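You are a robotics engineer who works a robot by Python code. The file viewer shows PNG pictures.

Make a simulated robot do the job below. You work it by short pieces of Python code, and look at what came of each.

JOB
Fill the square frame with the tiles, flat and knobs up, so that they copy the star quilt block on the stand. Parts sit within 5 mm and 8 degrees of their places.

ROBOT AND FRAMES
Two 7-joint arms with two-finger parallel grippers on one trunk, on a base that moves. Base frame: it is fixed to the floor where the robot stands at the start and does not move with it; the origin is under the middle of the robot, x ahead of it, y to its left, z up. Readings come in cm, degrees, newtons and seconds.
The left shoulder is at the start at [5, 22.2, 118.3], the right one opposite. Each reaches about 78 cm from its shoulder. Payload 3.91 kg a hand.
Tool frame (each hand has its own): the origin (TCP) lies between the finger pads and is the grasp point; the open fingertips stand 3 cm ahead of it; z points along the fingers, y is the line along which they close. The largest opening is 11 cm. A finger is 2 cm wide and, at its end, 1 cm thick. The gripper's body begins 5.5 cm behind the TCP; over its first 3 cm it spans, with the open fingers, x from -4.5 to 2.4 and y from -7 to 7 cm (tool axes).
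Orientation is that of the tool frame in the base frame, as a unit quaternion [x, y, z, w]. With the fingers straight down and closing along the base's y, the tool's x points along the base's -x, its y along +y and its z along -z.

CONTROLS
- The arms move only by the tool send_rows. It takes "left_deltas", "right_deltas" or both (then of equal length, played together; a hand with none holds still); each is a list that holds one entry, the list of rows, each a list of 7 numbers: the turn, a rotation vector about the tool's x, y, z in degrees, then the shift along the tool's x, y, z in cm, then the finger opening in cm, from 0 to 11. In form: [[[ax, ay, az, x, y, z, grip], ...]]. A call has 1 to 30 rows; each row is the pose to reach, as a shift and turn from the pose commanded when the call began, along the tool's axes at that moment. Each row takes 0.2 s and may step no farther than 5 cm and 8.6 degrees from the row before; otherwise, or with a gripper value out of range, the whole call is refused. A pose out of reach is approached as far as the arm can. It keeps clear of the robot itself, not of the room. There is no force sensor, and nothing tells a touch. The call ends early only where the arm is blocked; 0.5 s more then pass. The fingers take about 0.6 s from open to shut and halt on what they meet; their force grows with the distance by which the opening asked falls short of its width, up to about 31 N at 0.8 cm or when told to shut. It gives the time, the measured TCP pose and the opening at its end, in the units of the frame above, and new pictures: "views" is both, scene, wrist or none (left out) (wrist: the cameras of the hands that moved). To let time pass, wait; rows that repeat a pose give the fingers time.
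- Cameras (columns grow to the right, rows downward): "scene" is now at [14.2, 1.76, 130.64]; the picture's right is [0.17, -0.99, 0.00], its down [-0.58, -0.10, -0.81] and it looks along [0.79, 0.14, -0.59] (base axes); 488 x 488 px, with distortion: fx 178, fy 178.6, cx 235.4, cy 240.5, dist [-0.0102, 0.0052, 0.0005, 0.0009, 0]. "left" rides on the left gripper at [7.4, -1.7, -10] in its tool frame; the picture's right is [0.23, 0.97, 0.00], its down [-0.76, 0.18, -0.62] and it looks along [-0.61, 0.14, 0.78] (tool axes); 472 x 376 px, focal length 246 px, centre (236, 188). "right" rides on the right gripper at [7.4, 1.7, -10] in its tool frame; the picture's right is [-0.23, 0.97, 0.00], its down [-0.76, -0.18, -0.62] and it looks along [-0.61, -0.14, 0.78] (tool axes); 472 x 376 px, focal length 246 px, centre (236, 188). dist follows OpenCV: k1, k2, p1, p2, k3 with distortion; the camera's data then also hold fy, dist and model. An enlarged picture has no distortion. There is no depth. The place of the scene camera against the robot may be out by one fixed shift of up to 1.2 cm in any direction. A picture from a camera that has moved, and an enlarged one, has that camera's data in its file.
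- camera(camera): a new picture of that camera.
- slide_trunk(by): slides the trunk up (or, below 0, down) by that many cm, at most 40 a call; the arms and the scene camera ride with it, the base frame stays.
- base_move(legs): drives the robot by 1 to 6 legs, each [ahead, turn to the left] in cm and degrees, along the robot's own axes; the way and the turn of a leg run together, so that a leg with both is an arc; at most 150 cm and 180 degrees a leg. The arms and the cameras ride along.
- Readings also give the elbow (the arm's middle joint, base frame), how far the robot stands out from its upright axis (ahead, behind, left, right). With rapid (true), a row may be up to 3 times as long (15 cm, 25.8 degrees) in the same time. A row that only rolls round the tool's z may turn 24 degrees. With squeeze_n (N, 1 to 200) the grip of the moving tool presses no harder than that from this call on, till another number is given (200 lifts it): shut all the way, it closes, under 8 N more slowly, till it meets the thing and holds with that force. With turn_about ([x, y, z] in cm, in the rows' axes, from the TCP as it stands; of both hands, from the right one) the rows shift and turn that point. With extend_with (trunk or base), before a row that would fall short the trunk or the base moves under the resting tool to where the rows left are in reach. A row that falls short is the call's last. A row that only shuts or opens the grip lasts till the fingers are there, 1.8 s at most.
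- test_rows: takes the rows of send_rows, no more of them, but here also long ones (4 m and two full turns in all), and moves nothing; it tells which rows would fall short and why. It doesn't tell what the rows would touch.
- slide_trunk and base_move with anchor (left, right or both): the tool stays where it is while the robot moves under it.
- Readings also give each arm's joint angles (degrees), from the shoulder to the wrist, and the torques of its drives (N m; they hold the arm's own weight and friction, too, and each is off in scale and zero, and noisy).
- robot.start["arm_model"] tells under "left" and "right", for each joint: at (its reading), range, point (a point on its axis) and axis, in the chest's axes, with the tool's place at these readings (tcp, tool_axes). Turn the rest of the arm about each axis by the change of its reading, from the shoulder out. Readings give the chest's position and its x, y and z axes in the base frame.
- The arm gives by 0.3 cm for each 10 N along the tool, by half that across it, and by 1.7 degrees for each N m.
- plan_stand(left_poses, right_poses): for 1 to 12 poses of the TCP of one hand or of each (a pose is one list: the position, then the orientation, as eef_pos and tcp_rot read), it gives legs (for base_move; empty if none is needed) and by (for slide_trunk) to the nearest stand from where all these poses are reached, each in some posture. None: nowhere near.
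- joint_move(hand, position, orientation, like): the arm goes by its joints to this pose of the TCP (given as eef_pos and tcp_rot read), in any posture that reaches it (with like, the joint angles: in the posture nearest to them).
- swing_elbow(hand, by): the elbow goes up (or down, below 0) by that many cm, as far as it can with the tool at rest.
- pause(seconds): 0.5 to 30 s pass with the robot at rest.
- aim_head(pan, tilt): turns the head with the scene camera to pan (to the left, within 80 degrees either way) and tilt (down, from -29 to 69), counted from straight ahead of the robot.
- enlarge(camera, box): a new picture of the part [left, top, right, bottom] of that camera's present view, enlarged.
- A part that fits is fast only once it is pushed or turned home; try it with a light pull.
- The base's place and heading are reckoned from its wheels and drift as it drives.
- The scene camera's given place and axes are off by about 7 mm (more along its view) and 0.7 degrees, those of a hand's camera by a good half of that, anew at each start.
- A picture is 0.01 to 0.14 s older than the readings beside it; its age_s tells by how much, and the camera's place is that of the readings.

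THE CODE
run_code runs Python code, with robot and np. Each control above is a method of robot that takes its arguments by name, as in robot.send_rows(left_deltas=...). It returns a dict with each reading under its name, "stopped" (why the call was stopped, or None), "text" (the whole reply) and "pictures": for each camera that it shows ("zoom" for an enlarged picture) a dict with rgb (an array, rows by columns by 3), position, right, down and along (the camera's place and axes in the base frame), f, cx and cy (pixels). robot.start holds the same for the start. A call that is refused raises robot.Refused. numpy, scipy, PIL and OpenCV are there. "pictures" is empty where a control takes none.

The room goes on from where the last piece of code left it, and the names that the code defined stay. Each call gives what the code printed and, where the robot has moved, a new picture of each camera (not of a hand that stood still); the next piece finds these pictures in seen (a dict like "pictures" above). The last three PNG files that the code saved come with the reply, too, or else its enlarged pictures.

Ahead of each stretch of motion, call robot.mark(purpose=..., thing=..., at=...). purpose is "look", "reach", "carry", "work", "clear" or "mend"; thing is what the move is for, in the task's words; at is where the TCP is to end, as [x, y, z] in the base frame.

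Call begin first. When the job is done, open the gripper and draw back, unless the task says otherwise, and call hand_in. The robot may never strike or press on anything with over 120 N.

Request:
begin()

```text
The code runs in /workdir/runs/start0.
clock: 0.0
left_eef_pos: [30.11, 16.04, 116.63]
left_tcp_rot: [0.001, 1.0, 0.001, 0.0]
left_gripper_width: 10.99
left_joint angles: [123.0, 48.9, -88.3, 123.8, 123.1, -99.3, 78.1]
left_joint torques: [7.64, -1.89, 4.45, -3.1, 0.1, 0.09, -0.02]
left_elbow: [22.54, 43.19, 129.78]
right_eef_pos: [38.2, -13.06, 113.02]
right_tcp_rot: [0.001, 1.0, 0.0, 0.0]
right_gripper_width: 11.0
right_joint angles: [108.8, 39.1, -85.5, 109.4, -70.6, 100.1, -107.2]
right_joint torques: [12.05, -0.84, 4.54, -1.32, 0.07, 0.11, -0.02]
right_elbow: [27.85, -39.52, 126.31]
trunk travel left (down, up): [-42.5, 5.7]
robot x, y, heading: [0.02, -0.14, -0.1]
stands out: [42.7, 29.3, 49.3, 45.4]
chest position: [-0.03, -0.03, 118.34]
chest axes: [[1.0, 0.0, 0.0], [0.0, 1.0, 0.0], [0.0, 0.0, 1.0]]
head pan, tilt: [9.8, 36.3]
at 0 s; pictures: scene, right, left
```

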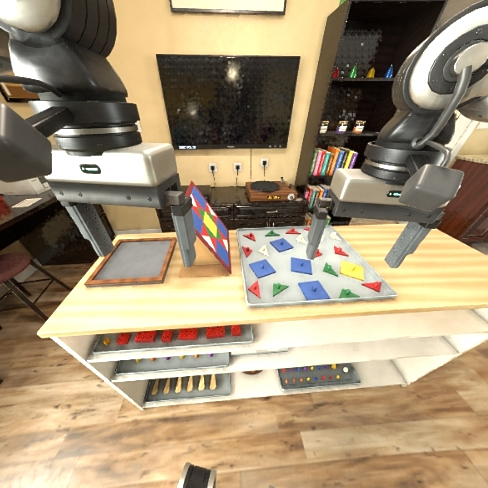

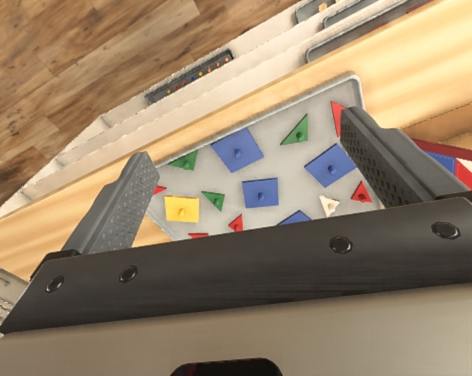

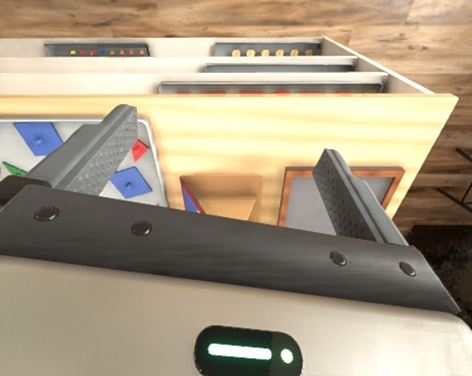

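```python
print(robot.start.keys())
print(robot.start['text'])
print(robot.start['arm_model'])
for k,v in robot.start['pictures'].items(): print(k,{a:b for a,b in v.items() if a!='rgb'})
a=robot.enlarge(camera='scene',box=[230,200,400,320])
b=robot.enlarge(camera='scene',box=[160,170,270,280])
c=robot.enlarge(camera='scene',box=[75,200,195,320])
for r in (a,b,c):
    v=r['pictures']['zoom']; print(v['rgb'].shape,{a:b for a,b in v.items() if a!='rgb'})
```

```text
dict_keys(['stopped', 'text', 'clock', 'left_eef_pos', 'left_tcp_rot', 'left_gripper_width', 'left_joint angles', 'left_joint torques', 'left_elbow', 'right_eef_pos', 'right_tcp_rot', 'right_gripper_width', 'right_joint angles', 'right_joint torques', 'right_elbow', 'trunk travel left (down, up)', 'robot x, y, heading', 'stands out', 'chest position', 'chest axes', 'head pan, tilt', 'pictures', 'arm_model'])
clock: 0.0
left_eef_pos: [30.11, 16.04, 116.63]
left_tcp_rot: [0.001, 1.0, 0.001, 0.0]
left_gripper_width: 10.99
left_joint angles: [123.0, 48.9, -88.3, 123.8, 123.1, -99.3, 78.1]
left_joint torques: [7.64, -1.89, 4.45, -3.1, 0.1, 0.09, -0.02]
left_elbow: [22.54, 43.19, 129.78]
right_eef_pos: [38.2, -13.06, 113.02]
right_tcp_rot: [0.001, 1.0, 0.0, 0.0]
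right_gripper_width: 11.0
right_joint angles: [108.8, 39.1, -85.5, 109.4, -70.6, 100.1, -107.2]
right_joint torques: [12.05, -0.84, 4.54, -1.32, 0.07, 0.11, -0.02]
right_elbow: [27.85, -39.52, 126.31]
trunk travel left (down, up): [-42.5, 5.7]
robot x, y, heading: [0.02, -0.14, -0.1]
stands out: [42.7, 29.3, 49.3, 45.4]
chest position: [-0.03, -0.03, 118.34]
chest axes: [[1.0, 0.0, 0.0], [0.0, 1.0, 0.0], [0.0, 0.0, 1.0]]
head pan, tilt: [9.8, 36.3]
{'left': {'at': [122.96, 48.86, -88.32, 123.79, 123.14, -99.32, 78.07], 'range': [[-66.0, 170.0], [-23.0, 147.0], [-147.0, 147.0], [2.0, 144.0], [-164.0, 164.0], [-115.0, 115.0], [-172.0, 172.0]], 'point': [[5.0, 15.78, 0.0], [5.0, 22.22, 0.0], [9.93, 28.95, 3.2], [22.66, 43.32, 11.52], [26.15, 34.94, 14.09], [30.16, 16.04, 17.26], [30.15, 16.04, 11.76]], 'axis': [[0.0, -1.0, 0.0], [-0.544, 0.0, 0.8391], [-0.552, -0.7531, -0.3579], [0.5624, -0.0193, -0.8267], [-0.2046, 0.9654, -0.1618], [-0.9783, -0.2073, 0.0007], [0.0007, 0.0, 1.0]], 'slides': [False, False, False, False, False, False, False], 'tcp': [30.14, 16.04, -1.74], 'tool_axes': [[-1.0, -0.0006, 0.0007], [-0.0006, 1.0, 0.0], [-0.0007, 0.0, -1.0]]}, 'right': {'at': [108.78, 39.08, -85.53, 109.44, -70.57, 100.13, -107.18], 'range': [[-66.0, 170.0], [-23.0, 147.0], [-147.0, 147.0], [2.0, 144.0], [-164.0, 164.0], [-115.0, 115.0], [-172.0, 172.0]], 'point': [[5.0, -15.78, 0.0], [5.0, -22.22, 0.0], [11.56, -27.85, 2.23], [28.01, -39.44, 7.99], [32.48, -31.45, 10.28], [38.21, -13.05, 13.75], [38.21, -13.04, 8.25]], 'axis': [[0.0, -1.0, 0.0], [0.322, 0.0, -0.9467], [0.7349, -0.6304, 0.2499], [-0.3675, -0.0605, 0.928], [0.2929, 0.9396, 0.1772], [-0.9547, 0.2976, -0.0002], [0.0005, 0.0012, -1.0]], 'slides': [False, False, False, False, False, False, False], 'tcp': [38.22, -13.03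, -5.25], 'tool_axes': [[-1.0, 0.0024, -0.0005], [0.0024, 1.0, 0.0012], [0.0005, 0.0012, -1.0]]}}
scene {'position': array([ 14.2 ,   1.76, 130.64]), 'right': array([ 0.1702, -0.9854,  0.    ]), 'down': array([-0.5839, -0.1008, -0.8055]), 'along': array([ 0.7938,  0.1371, -0.5926]), 'f': 178.0, 'cx': 235.4, 'cy': 240.5, 'fy': 178.6, 'dist': array([-0.0102,  0.0052,  0.0005,  0.0009,  0.    ]), 'model': 'radial', 'age_s': 0.045}
right {'position': array([ 30.93, -11.26, 123.06]), 'right': array([0.2291, 0.9734, 0.002 ]), 'down': array([ 0.7608, -0.1804,  0.6233]), 'along': array([ 0.6071, -0.1413, -0.7819]), 'f': 246.1, 'cx': 236.0, 'cy': 188.0, 'age_s': 0.03}
left {'position': array([ 22.9 ,  14.37, 126.51]), 'right': array([-2.284e-01,  9.736e-01, -9.000e-04]), 'down': array([0.7616, 0.1793, 0.6227]), 'along': array([ 0.6064,  0.1416, -0.7824]), 'f': 246.1, 'cx': 236.0, 'cy': 188.0, 'age_s': 0.04}
(488, 488, 3) {'position': array([ 14.2 ,   1.76, 130.64]), 'right': array([ 0.1702, -0.9854,  0.    ]), 'down': array([-0.5839, -0.1008, -0.8055]), 'along': array([ 0.7938,  0.1371, -0.5926]), 'f': 509.6, 'cx': 15.5, 'cy': 188.4, 'age_s': 0.045}
(488, 488, 3) {'position': array([ 14.2 ,   1.76, 130.64]), 'right': array([ 0.1702, -0.9854,  0.    ]), 'down': array([-0.5839, -0.1008, -0.8055]), 'along': array([ 0.7938,  0.1371, -0.5926]), 'f': 786.7, 'cx': 334.8, 'cy': 312.7, 'age_s': 0.045}
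(488, 488, 3) {'position': array([ 14.2 ,   1.76, 130.64]), 'right': array([ 0.1702, -0.9854,  0.    ]), 'down': array([-0.5839, -0.1008, -0.8055]), 'along': array([ 0.7938,  0.1371, -0.5926]), 'f': 717.2, 'cx': 651.0, 'cy': 165.6, 'age_s': 0.045}
at 0 s; pictures: 002_zoom.png, 003_zoom.png, 004_zoom.png
```

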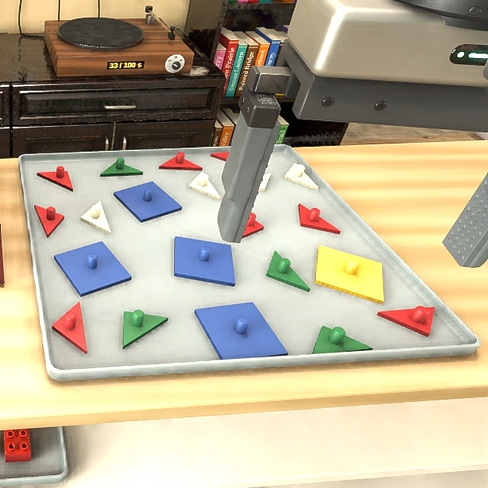

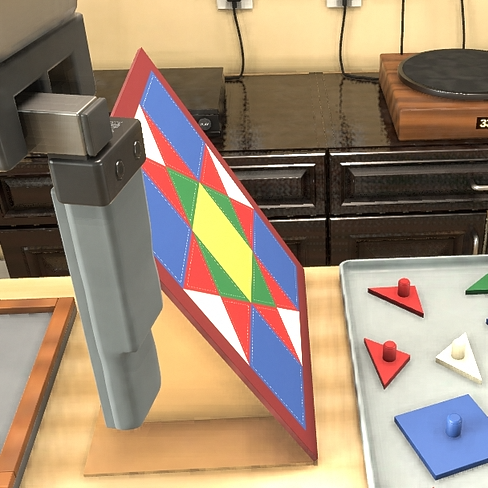

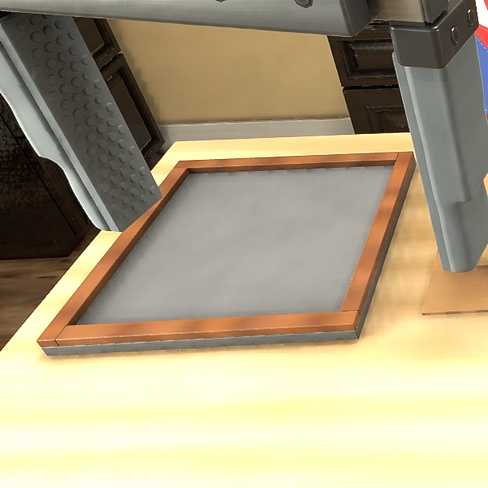

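```python
import cv2, pickle
from PIL import Image
from scipy.spatial.transform import Rotation as R
P0={}
P0['tray']=a['pictures']['zoom'];P0['stand']=b['pictures']['zoom'];P0['frame']=c['pictures']['zoom']
def zoom(cam,box):
    return robot.enlarge(camera=cam,box=box)['pictures']['zoom']
def save(im,name,scale=1):
    im=Image.fromarray(im if isinstance(im,np.ndarray) else im['rgb'])
    if scale!=1: im=im.resize((int(im.width*scale),int(im.height*scale)),Image.LANCZOS)
    im.save(name)
P0['r1']=zoom('right',[140,60,390,250])
P0['l1']=zoom('left',[260,120,430,260])
P0['l2']=zoom('left',[0,90,270,230])
for k in ('r1','l1','l2'):
    print(P0[k]['rgb'].shape,{a:b for a,b in P0[k].items() if a!='rgb'}); save(P0[k],k+'.png',2)
```

```text
(376, 472, 3) {'position': array([ 30.93, -11.26, 123.06]), 'right': array([0.2291, 0.9734, 0.002 ]), 'down': array([ 0.7608, -0.1804,  0.6233]), 'along': array([ 0.6071, -0.1413, -0.7819]), 'f': 464.6, 'cx': 181.2, 'cy': 250.3, 'age_s': 0.03}
(376, 472, 3) {'position': array([ 22.9 ,  14.37, 126.51]), 'right': array([-2.284e-01,  9.736e-01, -9.000e-04]), 'down': array([0.7616, 0.1793, 0.6227]), 'along': array([ 0.6064,  0.1416, -0.7824]), 'f': 660.9, 'cx': -56.7, 'cy': 182.6, 'age_s': 0.04}
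(376, 472, 3) {'position': array([ 22.9 ,  14.37, 126.51]), 'right': array([-2.284e-01,  9.736e-01, -9.000e-04]), 'down': array([0.7616, 0.1793, 0.6227]), 'along': array([ 0.6064,  0.1416, -0.7824]), 'f': 430.2, 'cx': 412.6, 'cy': 236.9, 'age_s': 0.04}
at 0 s; pictures: r1.png, l1.png, l2.png
```

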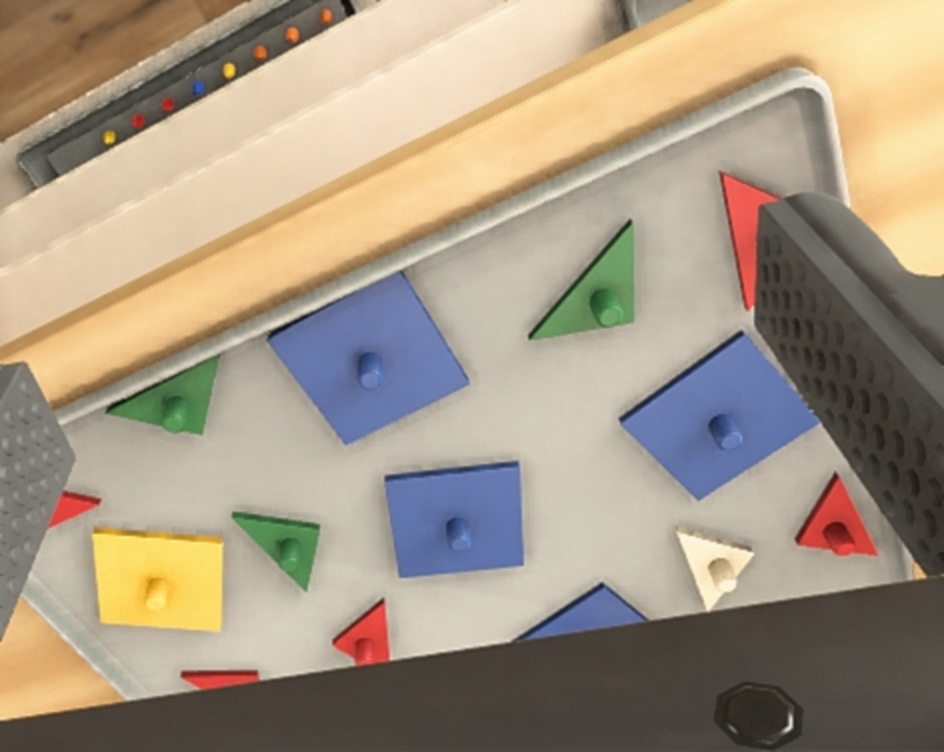

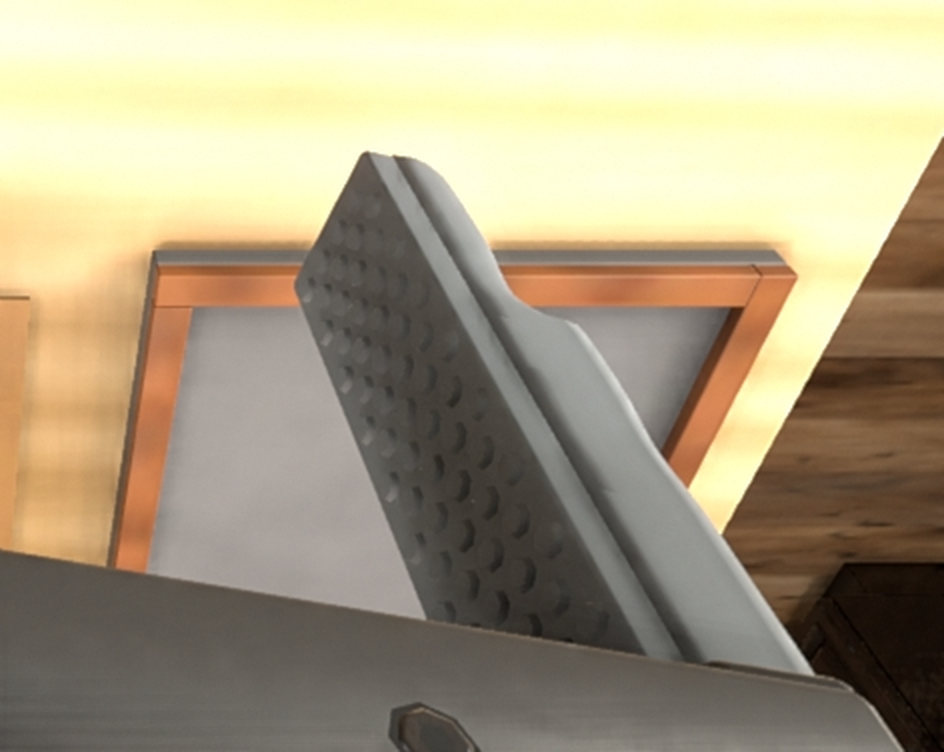

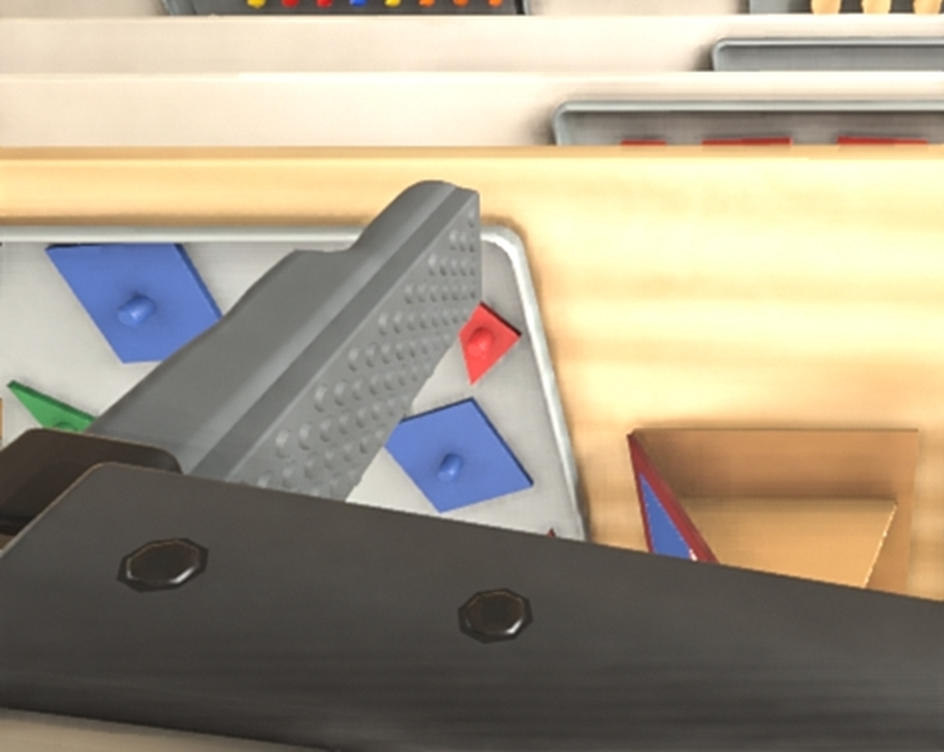

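```python
def ray(p,uv):
    u,v=uv
    if 'dist' in p and p.get('dist') is not None:
        K=np.array([[p['f'],0,p['cx']],[0,p['fy'],p['cy']],[0,0,1]])
        x,y=cv2.undistortPoints(np.array([[[u,v]]],float),K,np.array(p['dist']))[0,0]
    else:
        x=(u-p['cx'])/p['f'];y=(v-p['cy'])/p['f']
    d=p['along']+x*p['right']+y*p['down']
    return np.array(p['position']),d/np.linalg.norm(d)
def onz(p,uv,z):
    o,d=ray(p,uv); return o+d*(z-o[2])/d[2]
def proj(p,X):
    X=np.asarray(X,float); D=X-p['position']
    x=D@p['right']/(D@p['along']); y=D@p['down']/(D@p['along'])
    if 'dist' in p and p.get('dist') is not None:
        k1,k2,p1,p2,k3=p['dist']; r2=x*x+y*y; s=1+k1*r2+k2*r2*r2
        x,y=x*s+2*p1*x*y+p2*(r2+2*x*x), y*s+p1*(r2+2*y*y)+2*p2*x*y
        return np.stack([p['f']*x+p['cx'],p['fy']*y+p['cy']],-1)
    return np.stack([p['f']*x+p['cx'],p['f']*y+p['cy']],-1)
def tri(*obs):
    A=np.zeros((3,3));B=np.zeros(3);rs=[]
    for p,uv in obs:
        o,d=ray(p,uv);M=np.eye(3)-np.outer(d,d);A+=M;B+=M@o;rs.append((M,o))
    X=np.linalg.solve(A,B)
    return X.round(2),[round(float(np.linalg.norm(M@(X-o))),2) for M,o in rs]
h=lambda u,v:(u/2,v/2)
print('blue far corner', tri((P0['tray'],(195,309)),(P0['r1'],h(468,382))))
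print('blue far corner2', tri((P0['tray'],(253,302)),(P0['r1'],h(346,443)),(P0['l2'],h(124,362))))
print('blue2 corner', tri((P0['tray'],(101,240)),(P0['r1'],h(699,499)),(P0['l2'],h(440,513))))
print('blue2 corner', tri((P0['tray'],(54,256)),(P0['l2'],h(533,485))))
print('yellow', tri((P0['tray'],(319,246)),(P0['r1'],h(220,631))))
print('yellow', tri((P0['tray'],(382,262)),(P0['r1'],h(100,622))))
print('frame NL', tri((P0['frame'],(37,341)),(P0['l1'],h(797,274))))
print('frame NR', tri((P0['frame'],(357,323)),(P0['l1'],h(157,266))))
print('frame inner NR', tri((P0['frame'],(341,310)),(P0['l1'],h(192,307))))
print('stand NR', tri((P0['stand'],(317,460)),(P0['l2'],h(630,432))))
print('stand NL', tri((P0['stand'],(83,474)),(P0['l2'],h(918,430))))
```

```text
blue far corner (array([ 53.51, -11.37,  87.26]), [0.33, 0.33])
blue far corner2 (array([ 56.14, -17.82,  86.07]), [0.69, 0.15, 0.6])
blue2 corner (array([63.44, -1.03, 86.25]), [0.73, 0.26, 0.59])
blue2 corner (array([57.94,  4.88, 88.08]), [0.46, 0.46])
yellow (array([ 64.94, -26.78,  88.54]), [0.3, 0.3])
yellow (array([ 60.24, -31.01,  91.24]), [0.27, 0.27])
frame NL (array([38.81, 47.41, 92.69]), [0.43, 0.43])
frame NR (array([44.1 , 28.01, 91.8 ]), [0.17, 0.17])
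frame inner NR (array([45.3 , 29.79, 91.66]), [0.02, 0.02])
stand NR (array([53.09,  9.99, 87.62]), [0.39, 0.39])
stand NL (array([47.47, 25.04, 89.82]), [0.09, 0.09])
at 0 s; pictures: none, as the robot has not moved
```

```python
print(tri((P0['r1'],h(346,443)),(P0['l2'],h(124,362))))
print(tri((P0['r1'],h(699,499)),(P0['l2'],h(440,513))))
print(tri((P0['r1'],h(745,333)),(P0['l2'],h(473,399))))
print(tri((P0['r1'],h(728,437)),(P0['l2'],h(449,470))))
print(tri((P0['r1'],h(370,378)),(P0['l2'],h(130,315))))
print(tri((P0['r1'],h(530,337)),(P0['l2'],h(9,385))))
P0['s1']=zoom('scene',[235,245,315,325]);P0['s2']=zoom('scene',[300,235,400,325]);P0['s3']=zoom('scene',[230,205,320,285])
for k in ('s1','s2','s3'): save(P0[k],k+'.png',2)
```

```text
(array([ 56.43, -18.09,  85.1 ]), [0.18, 0.18])
(array([63.6 , -1.2 , 85.59]), [0.24, 0.24])
(array([54.4 ,  0.96, 85.39]), [0.27, 0.27])
(array([59.04, -0.14, 86.65]), [0.33, 0.33])
(array([ 52.18, -15.92,  86.52]), [0.22, 0.22])
(array([ 44.32,  -9.45, 101.18]), [0.68, 0.68])
at 0 s; pictures: s1.png, s2.png, s3.png
```

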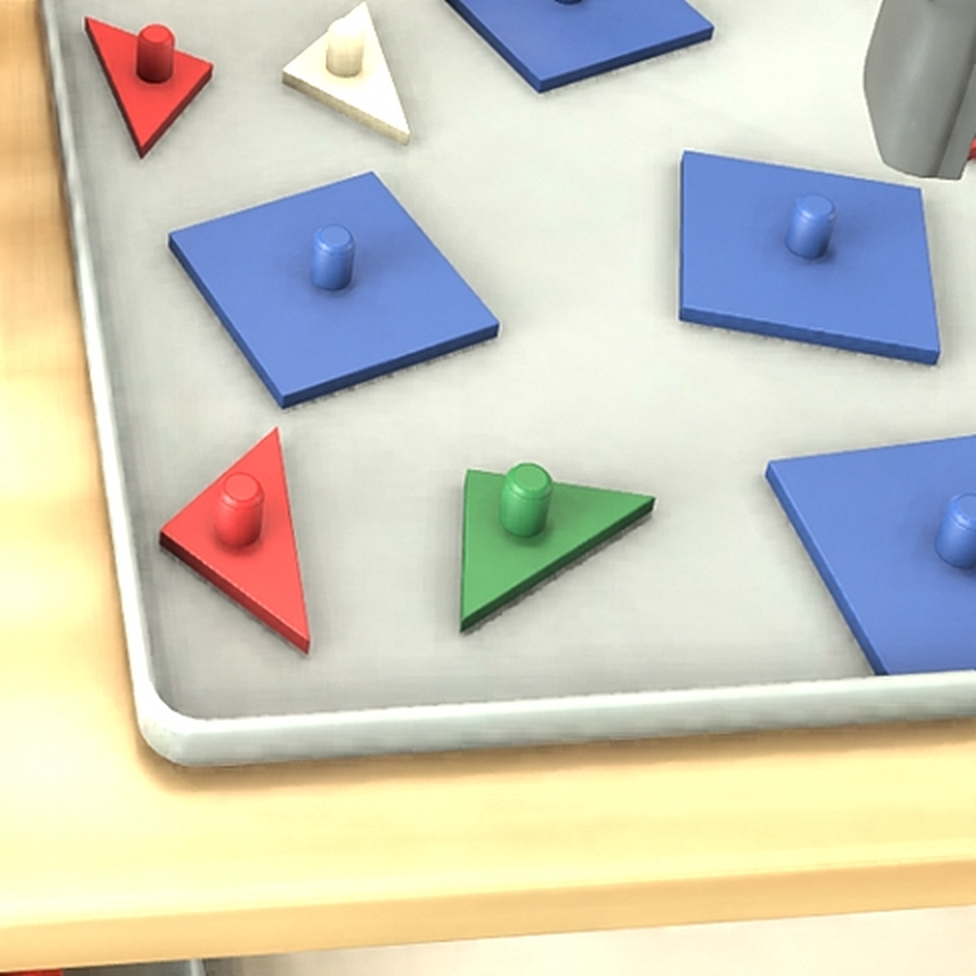

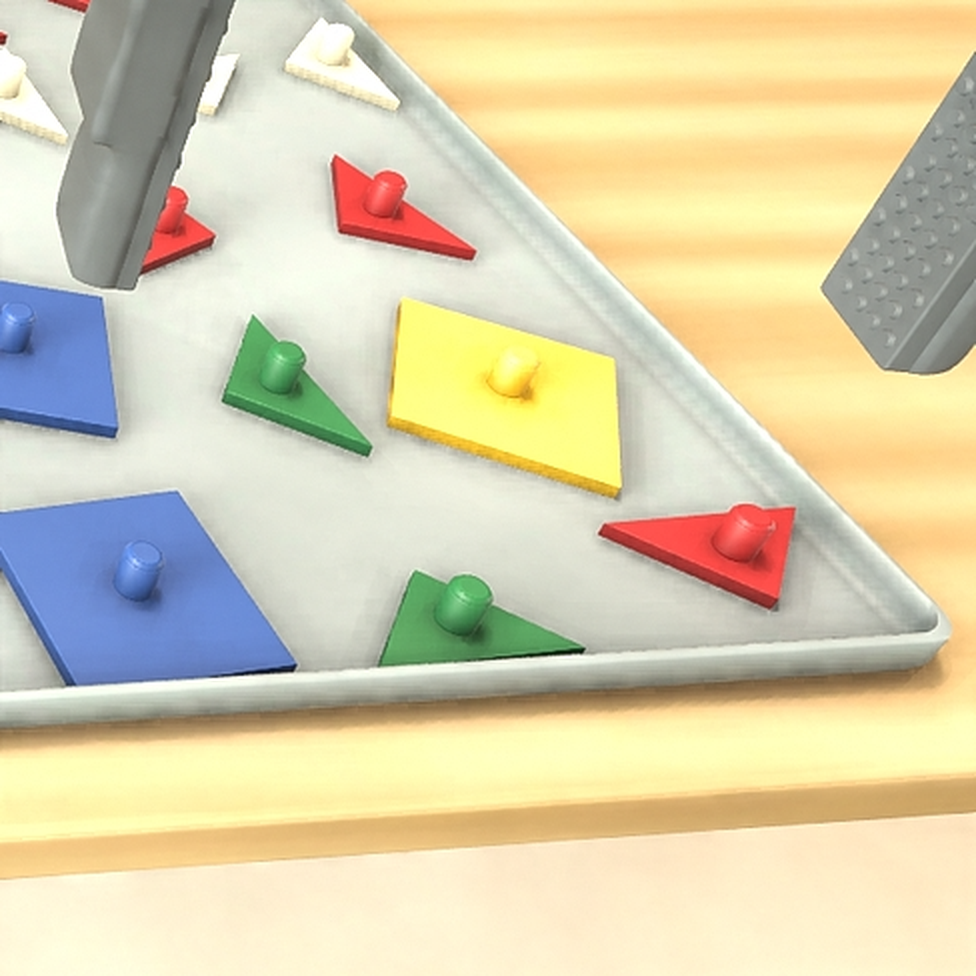

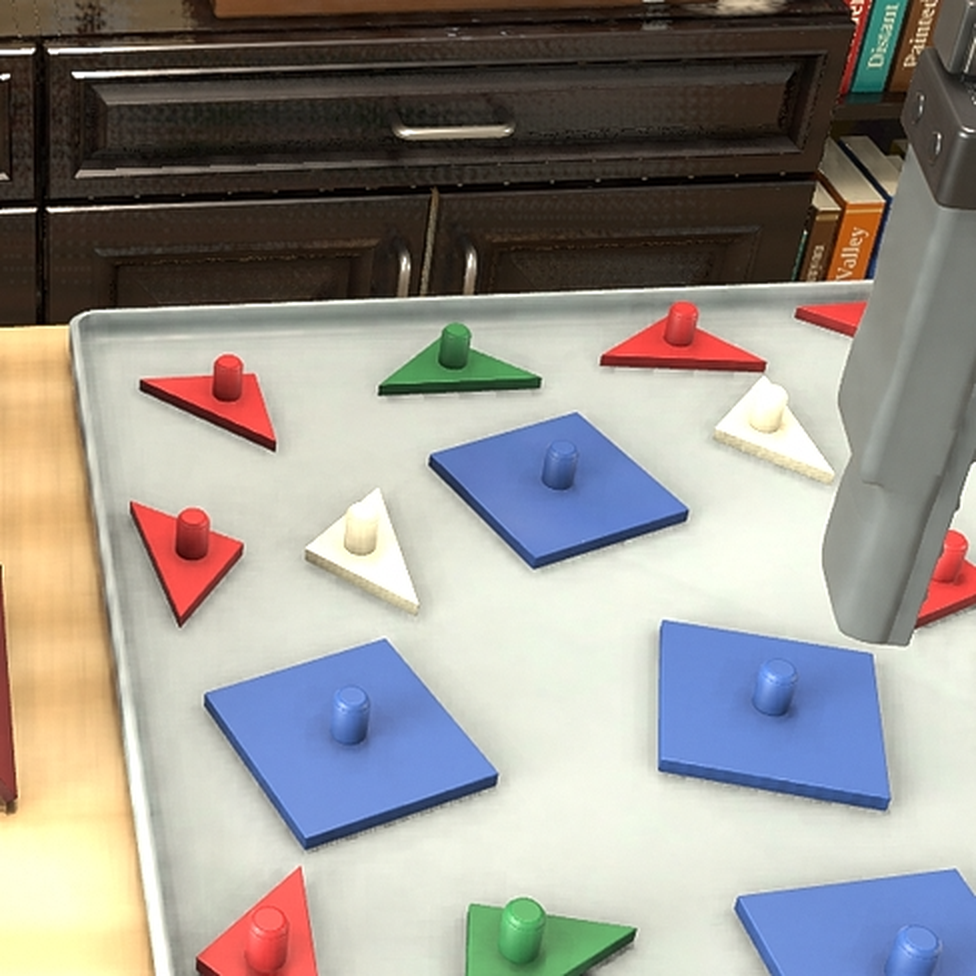

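```python
def ortho(ps,z,xr,yr,res=0.1,grid=5):
    # image: up = +x, left = +y
    xs=np.arange(xr[1],xr[0],-res); ys=np.arange(yr[1],yr[0],-res)
    X,Y=np.meshgrid(xs,ys,indexing='ij')
    Pn=np.stack([X,Y,np.full_like(X,z)],-1)
    out=np.zeros(X.shape+(3,),np.uint8)
    for p in ps:
        uv=proj(p,Pn).astype(np.float32)
        H,W=p['rgb'].shape[:2]
        ok=(uv[...,0]>=0)&(uv[...,0]<=W-1)&(uv[...,1]>=0)&(uv[...,1]<=H-1)&(((Pn-p['position'])@p['along'])>0)
        im=cv2.remap(np.ascontiguousarray(p['rgb']),uv[...,0],uv[...,1],cv2.INTER_CUBIC)
        out[ok]=im[ok]
    if grid:
        for x in np.arange(np.ceil(xr[0]/grid)*grid,xr[1],grid):
            r=int(round((xr[1]-x)/res)); cv2.line(out,(0,r),(12,r),(255,0,255),1); cv2.putText(out,'%g'%x,(14,r+4),0,0.4,(255,0,255),1)
        for y in np.arange(np.ceil(yr[0]/grid)*grid,yr[1],grid):
            c=int(round((yr[1]-y)/res)); cv2.line(out,(c,0),(c,12),(255,0,255),1); cv2.putText(out,'%g'%y,(c-8,24),0,0.4,(255,0,255),1)
    return out
S0=robot.start['pictures']
save(ortho([S0['scene'],P0['frame'],P0['stand'],P0['tray'],P0['s1'],P0['s2'],P0['s3']],85.3,(35,95),(-50,70),0.1),'o1.png')
save(ortho([S0['left'],P0['l1'],P0['l2']],85.3,(35,95),(-50,70),0.1),'o2.png')
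save(ortho([S0['right'],P0['r1']],85.3,(35,95),(-50,70),0.1),'o3.png')
```

```text
at 0 s; pictures: o1.png, o2.png, o3.png
```

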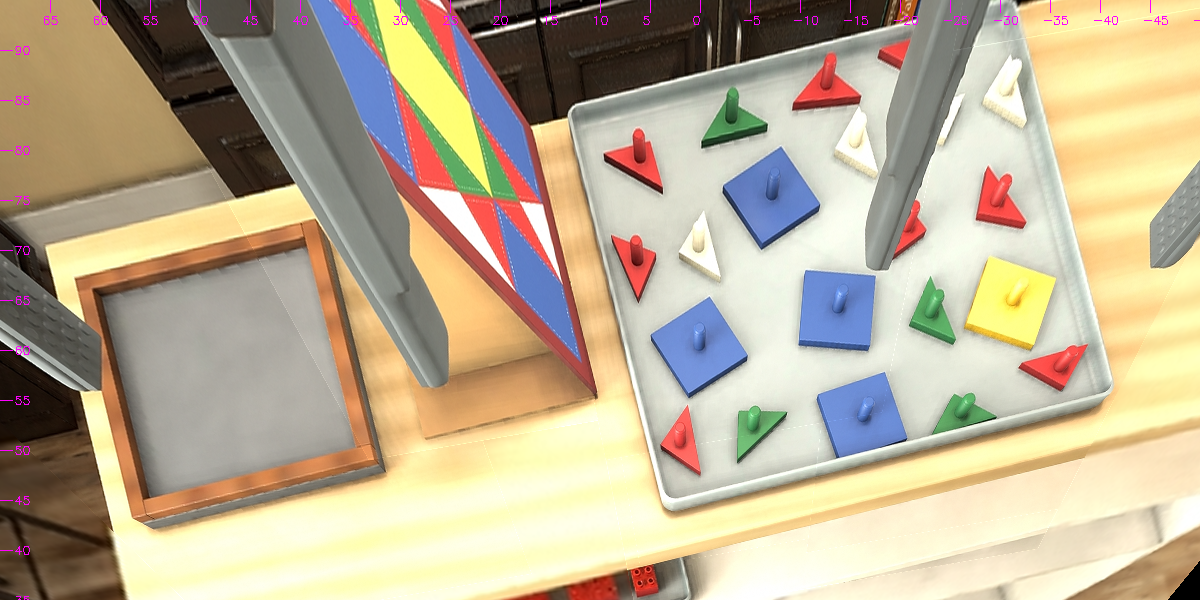

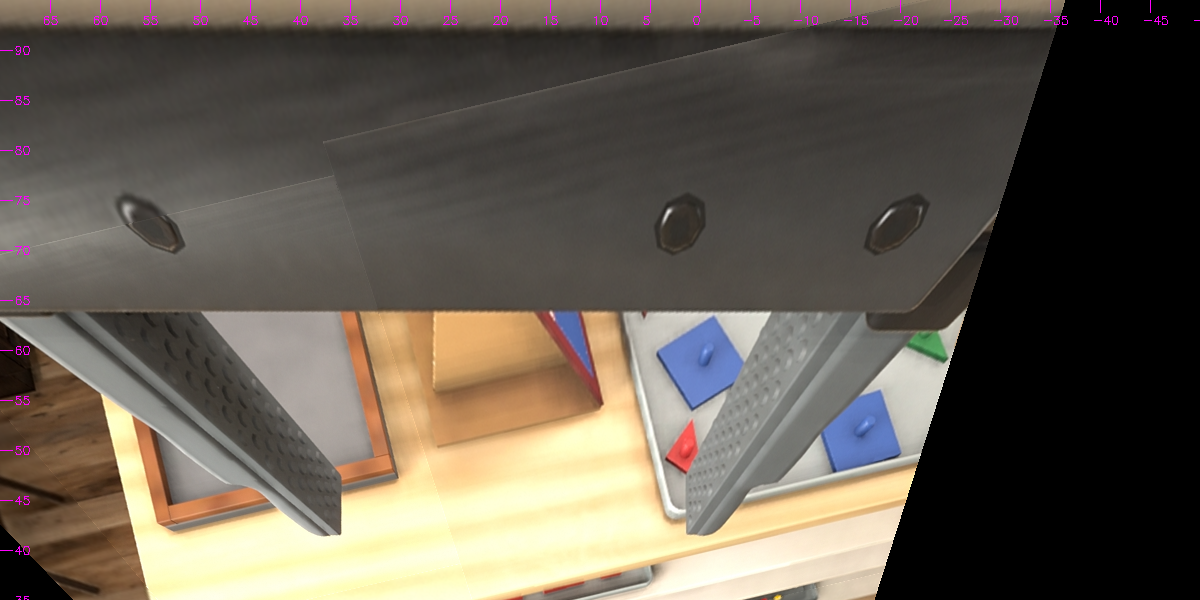

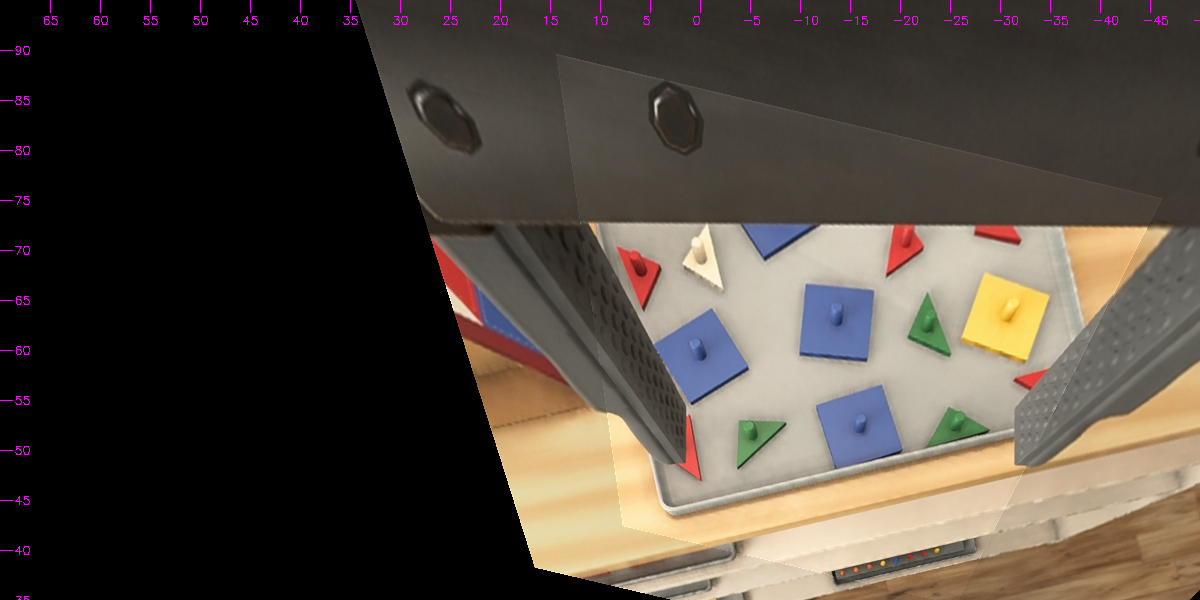

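```python
th=np.radians(13.2); U=np.array([np.cos(th),np.sin(th),0]); V=np.array([-np.sin(th),np.cos(th),0])
uv=lambda X:np.array([X@U,X@V,X[2]]).round(2)
nb=onz(P0['stand'],(317,460),84.8); fb=onz(P0['stand'],(303,268),84.8)
o,d=ray(P0['stand'],(141,47)); ft=o+d*((fb-o)@U)/(d@U)
print(uv(nb),uv(fb),uv(ft),np.linalg.norm(fb-nb),np.linalg.norm(ft-fb))
# rectify the block
P0['st2']=zoom('scene',[175,175,245,280])
p=P0['st2']; n=600
s,t=np.meshgrid(np.linspace(-.05,1.05,n),np.linspace(1.05,-.05,n))
Pn=fb+ s[...,None]*(nb-fb)+t[...,None]*(ft-fb)
m=proj(p,Pn).astype(np.float32)
save(cv2.remap(np.ascontiguousarray(p['rgb']),m[...,0],m[...,1],cv2.INTER_CUBIC),'block.png')
P0['base']=zoom('scene',[130,380,330,488]); save(P0['base'],'base.png')
print(onz(S0['scene'],(200,463),10),onz(S0['scene'],(182,470),10),onz(S0['scene'],(217,470),10))
dn=[0,1,0,0]
for L,Rr in (([[57,46,89]+dn],None),(None,[[88,-21,89]+dn]),([[57,46,89]+dn,[88,-21,89]+dn],None),([[57,46,89]+dn,[64,-14,89]+dn],None)):
    try:
        kw={}
        if L: kw['left_poses']=L
        if Rr: kw['right_poses']=Rr
        print(robot.plan_stand(**kw)['text'])
    except Exception as e: print('ERR',e)
```

```text
[57.06 -2.68 84.8 ] [84.65 -2.32 84.8 ] [ 84.65  11.35 108.47] 27.592310253777633 27.33733512244108
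[16.54973871 17.5533753  10.        ] [13.58414233 24.36073425 10.        ] [16.05187779  9.97960332 10.        ]
legs: [[0.0, 45.0], [10.61, 0.0], [0.0, -45.0]]
by: -10.0
legs: [[0.0, 14.9], [116.43, 0.0], [0.0, -14.9]]
by: 0.0
legs: [[0.0, 7.1], [120.93, 0.0], [0.0, 82.9]]
by: -10.0
legs: [[0.0, 45.0], [10.61, 0.0], [0.0, -105.0]]
by: 0.0
at 0 s; pictures: scene, block.png, base.png
```

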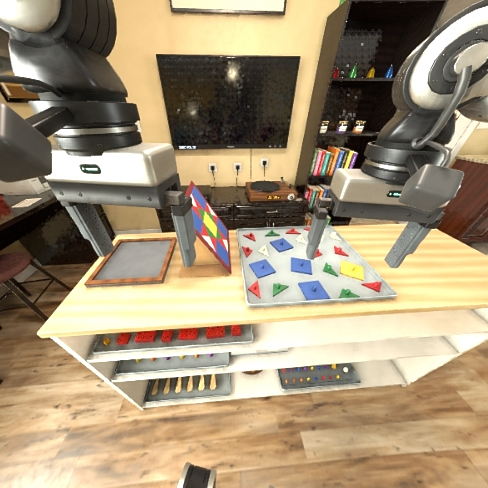

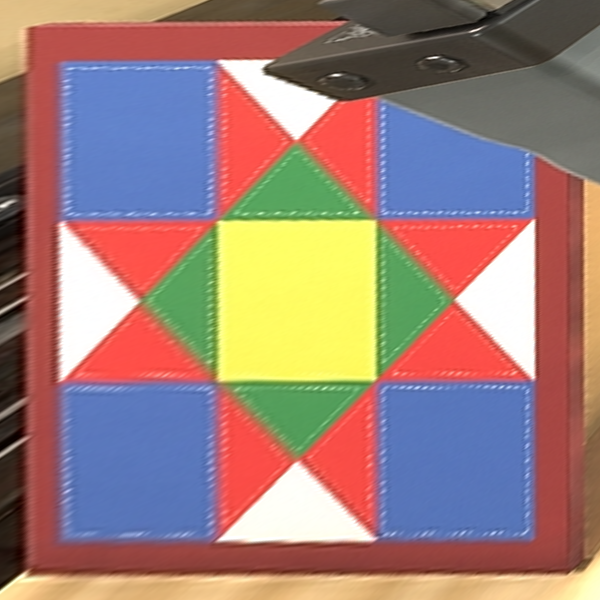

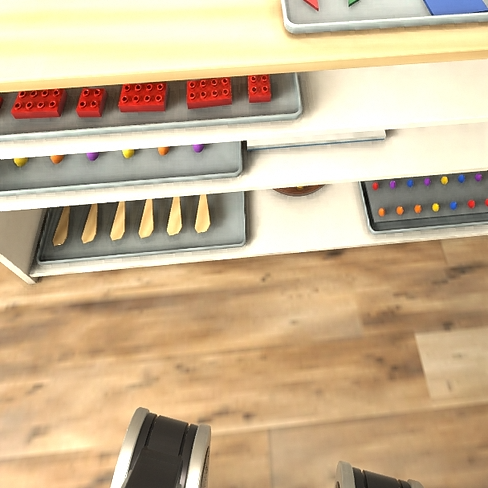

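```python
robot.mark(purpose='look',thing='room between the base and the shelf',at=[30.1,16.0,116.6])
r=robot.aim_head(pan=0,tilt=69)
Pd=r['pictures']['scene']; print({a:b for a,b in Pd.items() if a!='rgb'})
save(Pd,'down.png',2)
save(ortho([Pd],10,(-40,70),(-60,60),0.125,10),'o1.png')
```

```text
{'position': array([ 10.34,  -0.  , 125.8 ]), 'right': array([-5.e-04, -1.e+00,  0.e+00]), 'down': array([-9.314e-01,  5.000e-04, -3.640e-01]), 'along': array([ 3.640e-01, -2.000e-04, -9.314e-01]), 'f': 178.0, 'cx': 235.4, 'cy': 240.5, 'fy': 178.6, 'dist': array([-0.0102,  0.0052,  0.0005,  0.0009,  0.    ]), 'model': 'radial', 'age_s': 0.023}
at 1 s; pictures: scene, down.png, o1.png
```

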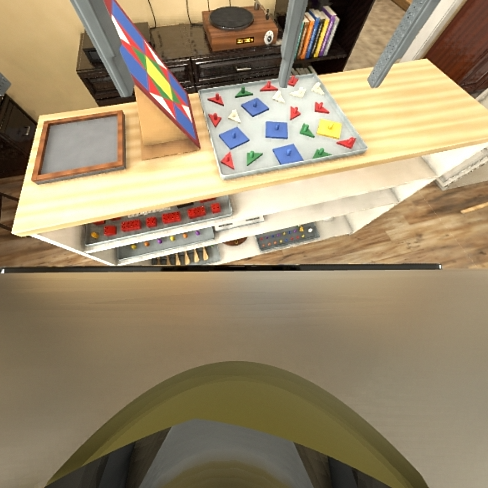

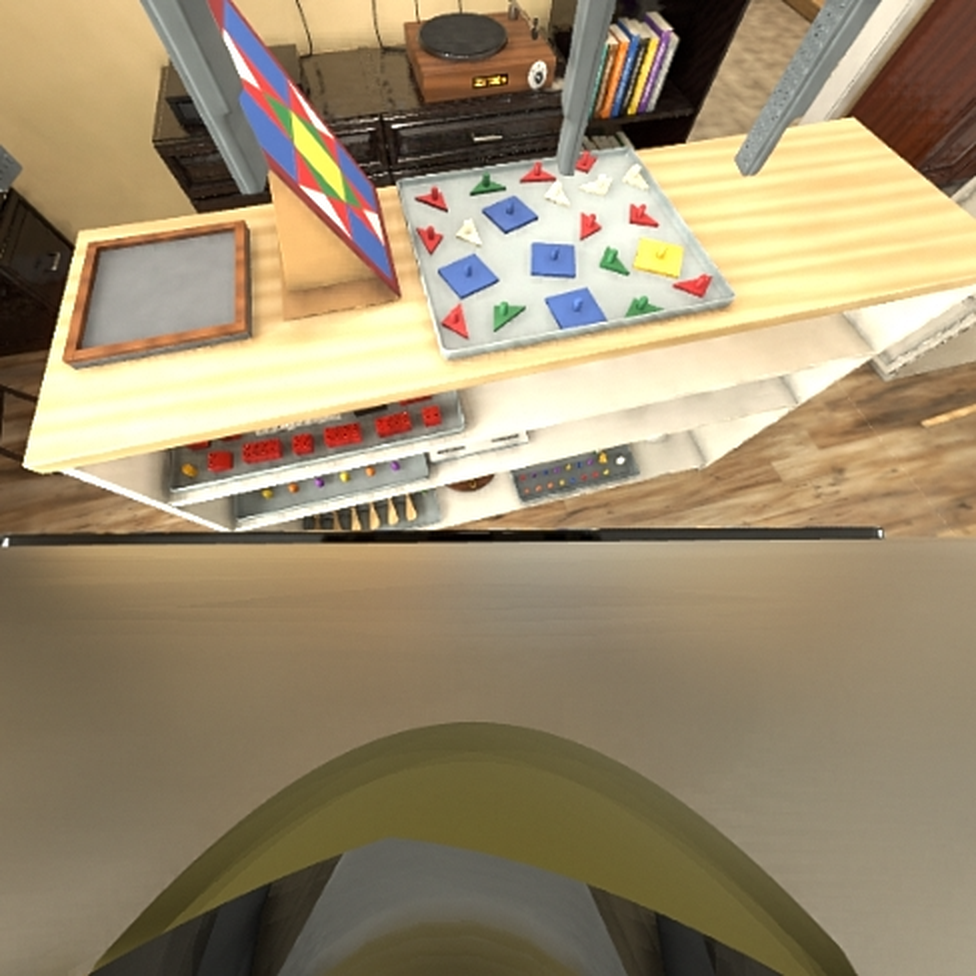

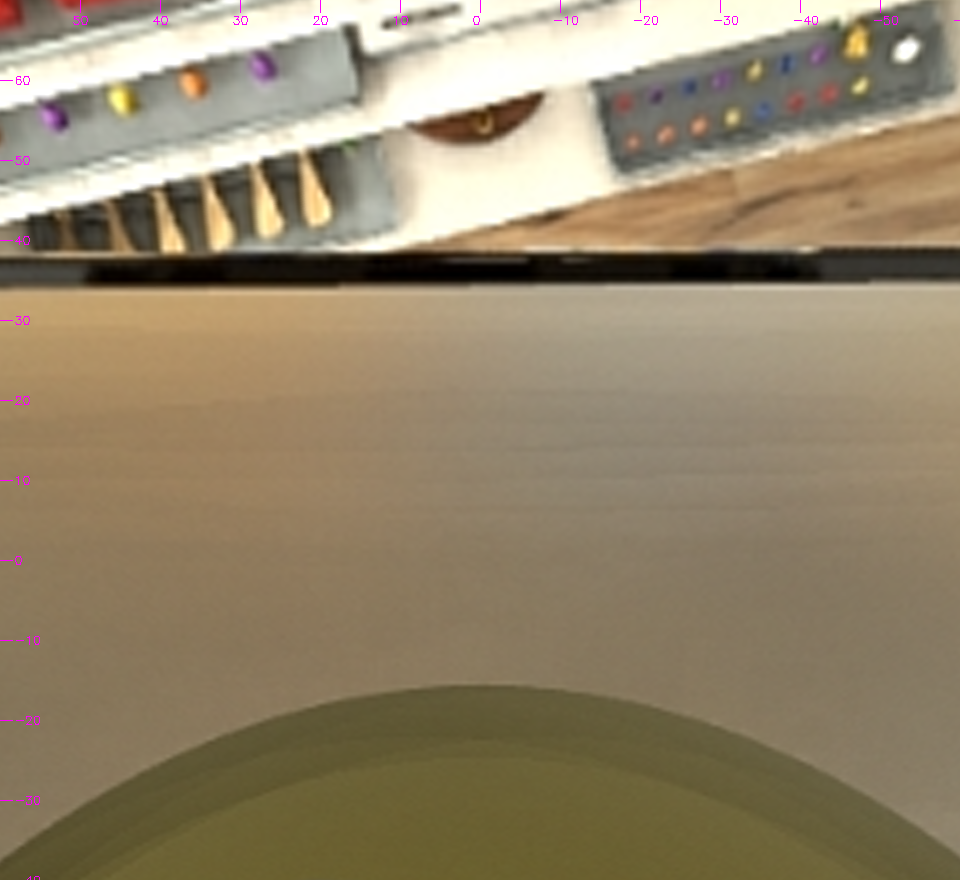

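```python
P1={'all':Pd}
P1['frame']=zoom('scene',[25,95,135,195]);P1['trayL']=zoom('scene',[195,70,295,180]);P1['trayR']=zoom('scene',[270,65,375,170]);P1['stand']=zoom('scene',[95,0,215,165])
save(ortho([Pd,P1['stand'],P1['frame'],P1['trayL'],P1['trayR']],85.3,(35,95),(-50,70),0.1),'o1.png')
def endpose(legs):
    x=y=hh=0
    for a_,t_ in legs:
        t=np.radians(t_)
        if abs(t)<1e-6: x+=a_*np.cos(hh);y+=a_*np.sin(hh)
        else: x+=a_/t*(np.sin(hh+t)-np.sin(hh)); y+=-a_/t*(np.cos(hh+t)-np.cos(hh))
        hh+=t
    return x,y,np.degrees(hh)
import time
t0=time.time()
for u_,v_ in [(65,-15),(70,-15),(74,-15),(78,-15),(82,-15),(70,-30),(75,-30),(80,-30),(84,-30),(75,30),(80,30)]:
    X=u_*U+v_*V
    for hand in ('left','right'):
        r=robot.plan_stand(**{hand+'_poses':[[X[0],X[1],89]+dn]})
        if r.get('legs') is None: print(u_,v_,hand,r['text']); continue
        x,y,hh=endpose(r['legs']); print(u_,v_,hand,np.round([x,y,hh],1),uv(np.array([x,y,0]))[:2],r['by'])
print(time.time()-t0)
print(robot.test_rows(left_deltas=[[[0,0,0,-10,20,10,3],[0,0,0,-20,30,20,3],[0,0,0,-40,30,27,3]]]))
```

```text
65 -15 left [  7.5  -7.5 -30. ] [ 5.59 -9.02] 0.0
65 -15 right [ 7.5  7.5 30. ] [9.02 5.59] 0.0
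70 -15 left [ 15.  -22.5 -15. ] [  9.47 -25.33] 0.0
70 -15 right [ 7.5  0.  60. ] [ 7.3  -1.71] 0.0
74 -15 left [ 15.  -22.5 -30. ] [  9.47 -25.33] 0.0
74 -15 right [ 7.5  0.  60. ] [ 7.3  -1.71] -10.0
78 -15 left [ 15.  -22.5 -60. ] [  9.47 -25.33] -10.0
78 -15 right [ 7.5  7.5 60. ] [9.02 5.59] -10.0
82 -15 left [ 15.  -22.5 -60. ] [  9.47 -25.33] -10.0
82 -15 right [112.5  29.9   0. ] [116.38   3.45] 0.0
70 -30 left [ 15.  -22.5 -30. ] [  9.47 -25.33] 0.0
70 -30 right [ 7.5 -7.5 60. ] [ 5.59 -9.02] 0.0
75 -30 left [ 15.  -22.5 -60. ] [  9.47 -25.33] 0.0
75 -30 right [ 15.  -22.5  60. ] [  9.47 -25.33] -10.0
80 -30 left [ 15.  -22.5 -60. ] [  9.47 -25.33] -10.0
80 -30 right [ 15.  -22.5  90. ] [  9.47 -25.33] -10.0
84 -30 left [ 15.  -22.5 -60. ] [  9.47 -25.33] -10.0
84 -30 right [112.5  29.9   0. ] [116.38   3.45] 0.0
75 30 left [  7.5   7.5 -30. ] [9.02 5.59] -10.0
75 30 right [-0.  37.5 60. ] [ 8.56 36.51] -10.0
80 30 left [  7.5   7.5 -30. ] [9.02 5.59] -10.0
80 30 right [29.9 90.   0. ] [49.71 80.8 ] 0.0
13.016936302185059
{'stopped': None, 'text': 'left hand would fall short: row 3 (row 3: the arm is stretched; short by 12.5 cm and 0.0 degrees; no clear posture reaches the last pose from here; it does with the base 20.0 cm ahead and 0.0 to the left; with extend_with the robot looks for a place from which the rows are in reach)', 'left hand would fall short': 'row 3 (row 3: the arm is stretched; short by 12.5 cm and 0.0 degrees; no clear posture reaches the last pose from here; it does with the base 20.0 cm ahead and 0.0 to the left; with extend_with the robot looks for a place from which the rows are in reach)', 'pictures': {}}
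at 1 s; pictures: scene, o1.png
```

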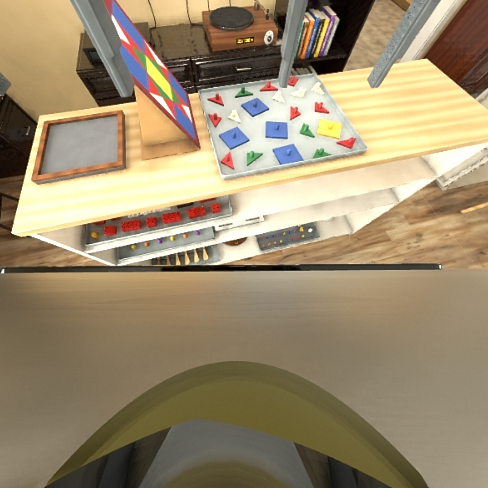

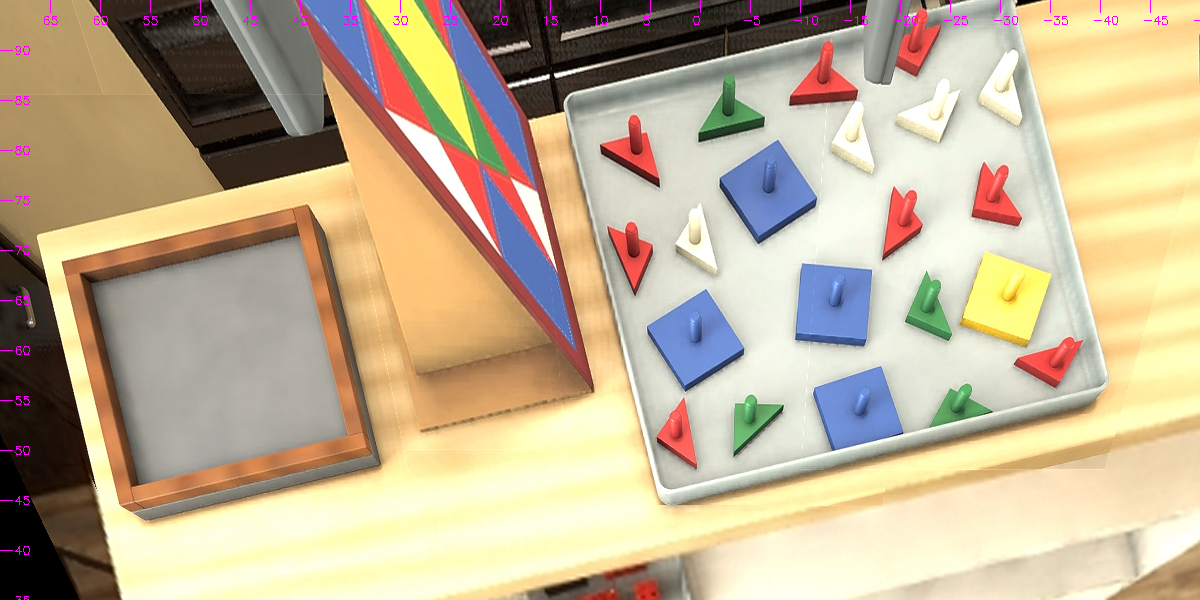

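```python
for z in (6,10,30,50):
    print(z,[onz(P0['base'],q,z).round(1).tolist() for q in [(133,410),(150,410),(197,426),(211,430),(111,487),(208,487),(338,462),(352,464),(420,483)]])
AM=robot.start['arm_model']
class Arm:
    def __init__(s,m):
        s.at=np.radians(m['at']); s.rng=np.radians(m['range']); s.pt=np.array(m['point']); ax=np.array(m['axis']); s.ax=ax/np.linalg.norm(ax,axis=1)[:,None]
        s.tcp=np.array(m['tcp']); s.R0=R.from_matrix(np.array(m['tool_axes']).T).as_matrix()
        s.K=[np.array([[0,-a[2],a[1]],[a[2],0,-a[0]],[-a[1],a[0],0]]) for a in s.ax]; s.K2=[k@k for k in s.K]
    def fk(s,q):
        Rm=np.eye(3);t=np.zeros(3);pts=[];axs=[]
        for i in range(7):
            pts.append(Rm@s.pt[i]+t);axs.append(Rm@s.ax[i])
            d=q[i]-s.at[i]; Ri=np.eye(3)+np.sin(d)*s.K[i]+(1-np.cos(d))*s.K2[i]
            t=Rm@(s.pt[i]-Ri@s.pt[i])+t; Rm=Rm@Ri
        return Rm@s.tcp+t,Rm@s.R0,np.array(pts),np.array(axs)
    def ik(s,p,Rt,q0,it=60,marg=np.radians(3),null=None):
        q=q0.copy()
        for k in range(it):
            x,Rm,pts,axs=s.fk(q)
            e=np.r_[p-x,20*R.from_matrix(Rt@Rm.T).as_rotvec()]
            if np.linalg.norm(e)<0.01 and null is None: break
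            J=np.vstack([np.cross(axs,x-pts).T,20*axs.T])
            n=np.linalg.norm(e)
            if n>8: e*=8/n
            Jp=J.T@np.linalg.inv(J@J.T+1.0*np.eye(6))
            dq=Jp@e
            if null is not None and k<it-12: dq+=(np.eye(7)-np.linalg.pinv(J)@J)@(0.2*(null-q))
            q=np.clip(q+dq,s.rng[:,0]+marg,s.rng[:,1]-marg)
        x,Rm,pts,axs=s.fk(q)
        return q,np.linalg.norm(np.r_[p-x,20*R.from_matrix(Rt@Rm.T).as_rotvec()]),pts
AL=Arm(AM['left']);AR=Arm(AM['right'])
for e in (2,5,8,12,20,30,40,144):
    q=AL.at.copy();q[3]=np.radians(e);pts=AL.fk(q)[2];print(e,np.linalg.norm(pts[5]-pts[1]).round(2))
print(AL.fk(np.zeros(7)))
```

```text
6 [[15.4, 24.8, 6.0], [16.0, 21.8, 6.0], [15.7, 12.9, 6.0], [15.7, 10.4, 6.0], [7.3, 25.2, 6.0], [10.0, 9.4, 6.0], [16.1, -11.8, 6.0], [16.3, -14.1, 6.0], [16.4, -25.2, 6.0]]
10 [[15.4, 24.1, 10.0], [15.9, 21.1, 10.0], [15.6, 12.6, 10.0], [15.6, 10.1, 10.0], [7.5, 24.5, 10.0], [10.1, 9.1, 10.0], [16.1, -11.3, 10.0], [16.3, -13.6, 10.0], [16.3, -24.4, 10.0]]
30 [[15.2, 20.4, 30.0], [15.6, 17.9, 30.0], [15.4, 10.8, 30.0], [15.4, 8.7, 30.0], [8.6, 20.7, 30.0], [10.8, 7.9, 30.0], [15.8, -9.2, 30.0], [15.9, -11.0, 30.0], [16.0, -20.0, 30.0]]
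50 [[15.0, 16.7, 50.0], [15.3, 14.7, 50.0], [15.2, 9.0, 50.0], [15.2, 7.3, 50.0], [9.7, 16.9, 50.0], [11.5, 6.7, 50.0], [15.5, -7.0, 50.0], [15.6, -8.5, 50.0], [15.6, -15.7, 50.0]]
2 58.62
5 58.68
8 58.7
12 58.66
20 58.37
30 57.6
40 56.4
144 21.92
(array([  5.00132154,  22.22368942, -77.56131735]), array([[-9.99999988e-01, -1.51514433e-04,  1.84347804e-05],
       [-1.51510577e-04,  9.99999967e-01,  2.08993920e-04],
       [-1.84664454e-05,  2.08991125e-04, -9.99999978e-01]]), array([[  5.        ,  15.78      ,   0.        ],
       [  5.        ,  22.22      ,   0.        ],
       [  5.00255945,  22.22131198,  -8.93519959],
       [  7.00166145,  22.21871546, -29.76248421],
       [  5.00039428,  22.21913805, -38.98226346],
       [  5.00279529,  22.22573089, -58.56130713],
       [  5.00162267,  22.22086492, -64.06131394]]), array([[ 0.00000000e+00, -1.00000000e+00,  0.00000000e+00],
       [ 9.99999997e-01,  0.00000000e+00, -7.16841445e-05],
       [ 4.57938963e-05, -1.86766613e-05,  9.99999999e-01],
       [ 8.61816453e-05, -9.99999995e-01, -5.27196691e-05],
       [-1.01889815e-05, -1.13516392e-04,  9.99999994e-01],
       [ 1.43197344e-04, -9.99999971e-01, -1.94011621e-04],
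       [-1.84347486e-05, -2.09203920e-04,  9.99999978e-01]]))
at 1 s; pictures: none, as the robot has not moved
```

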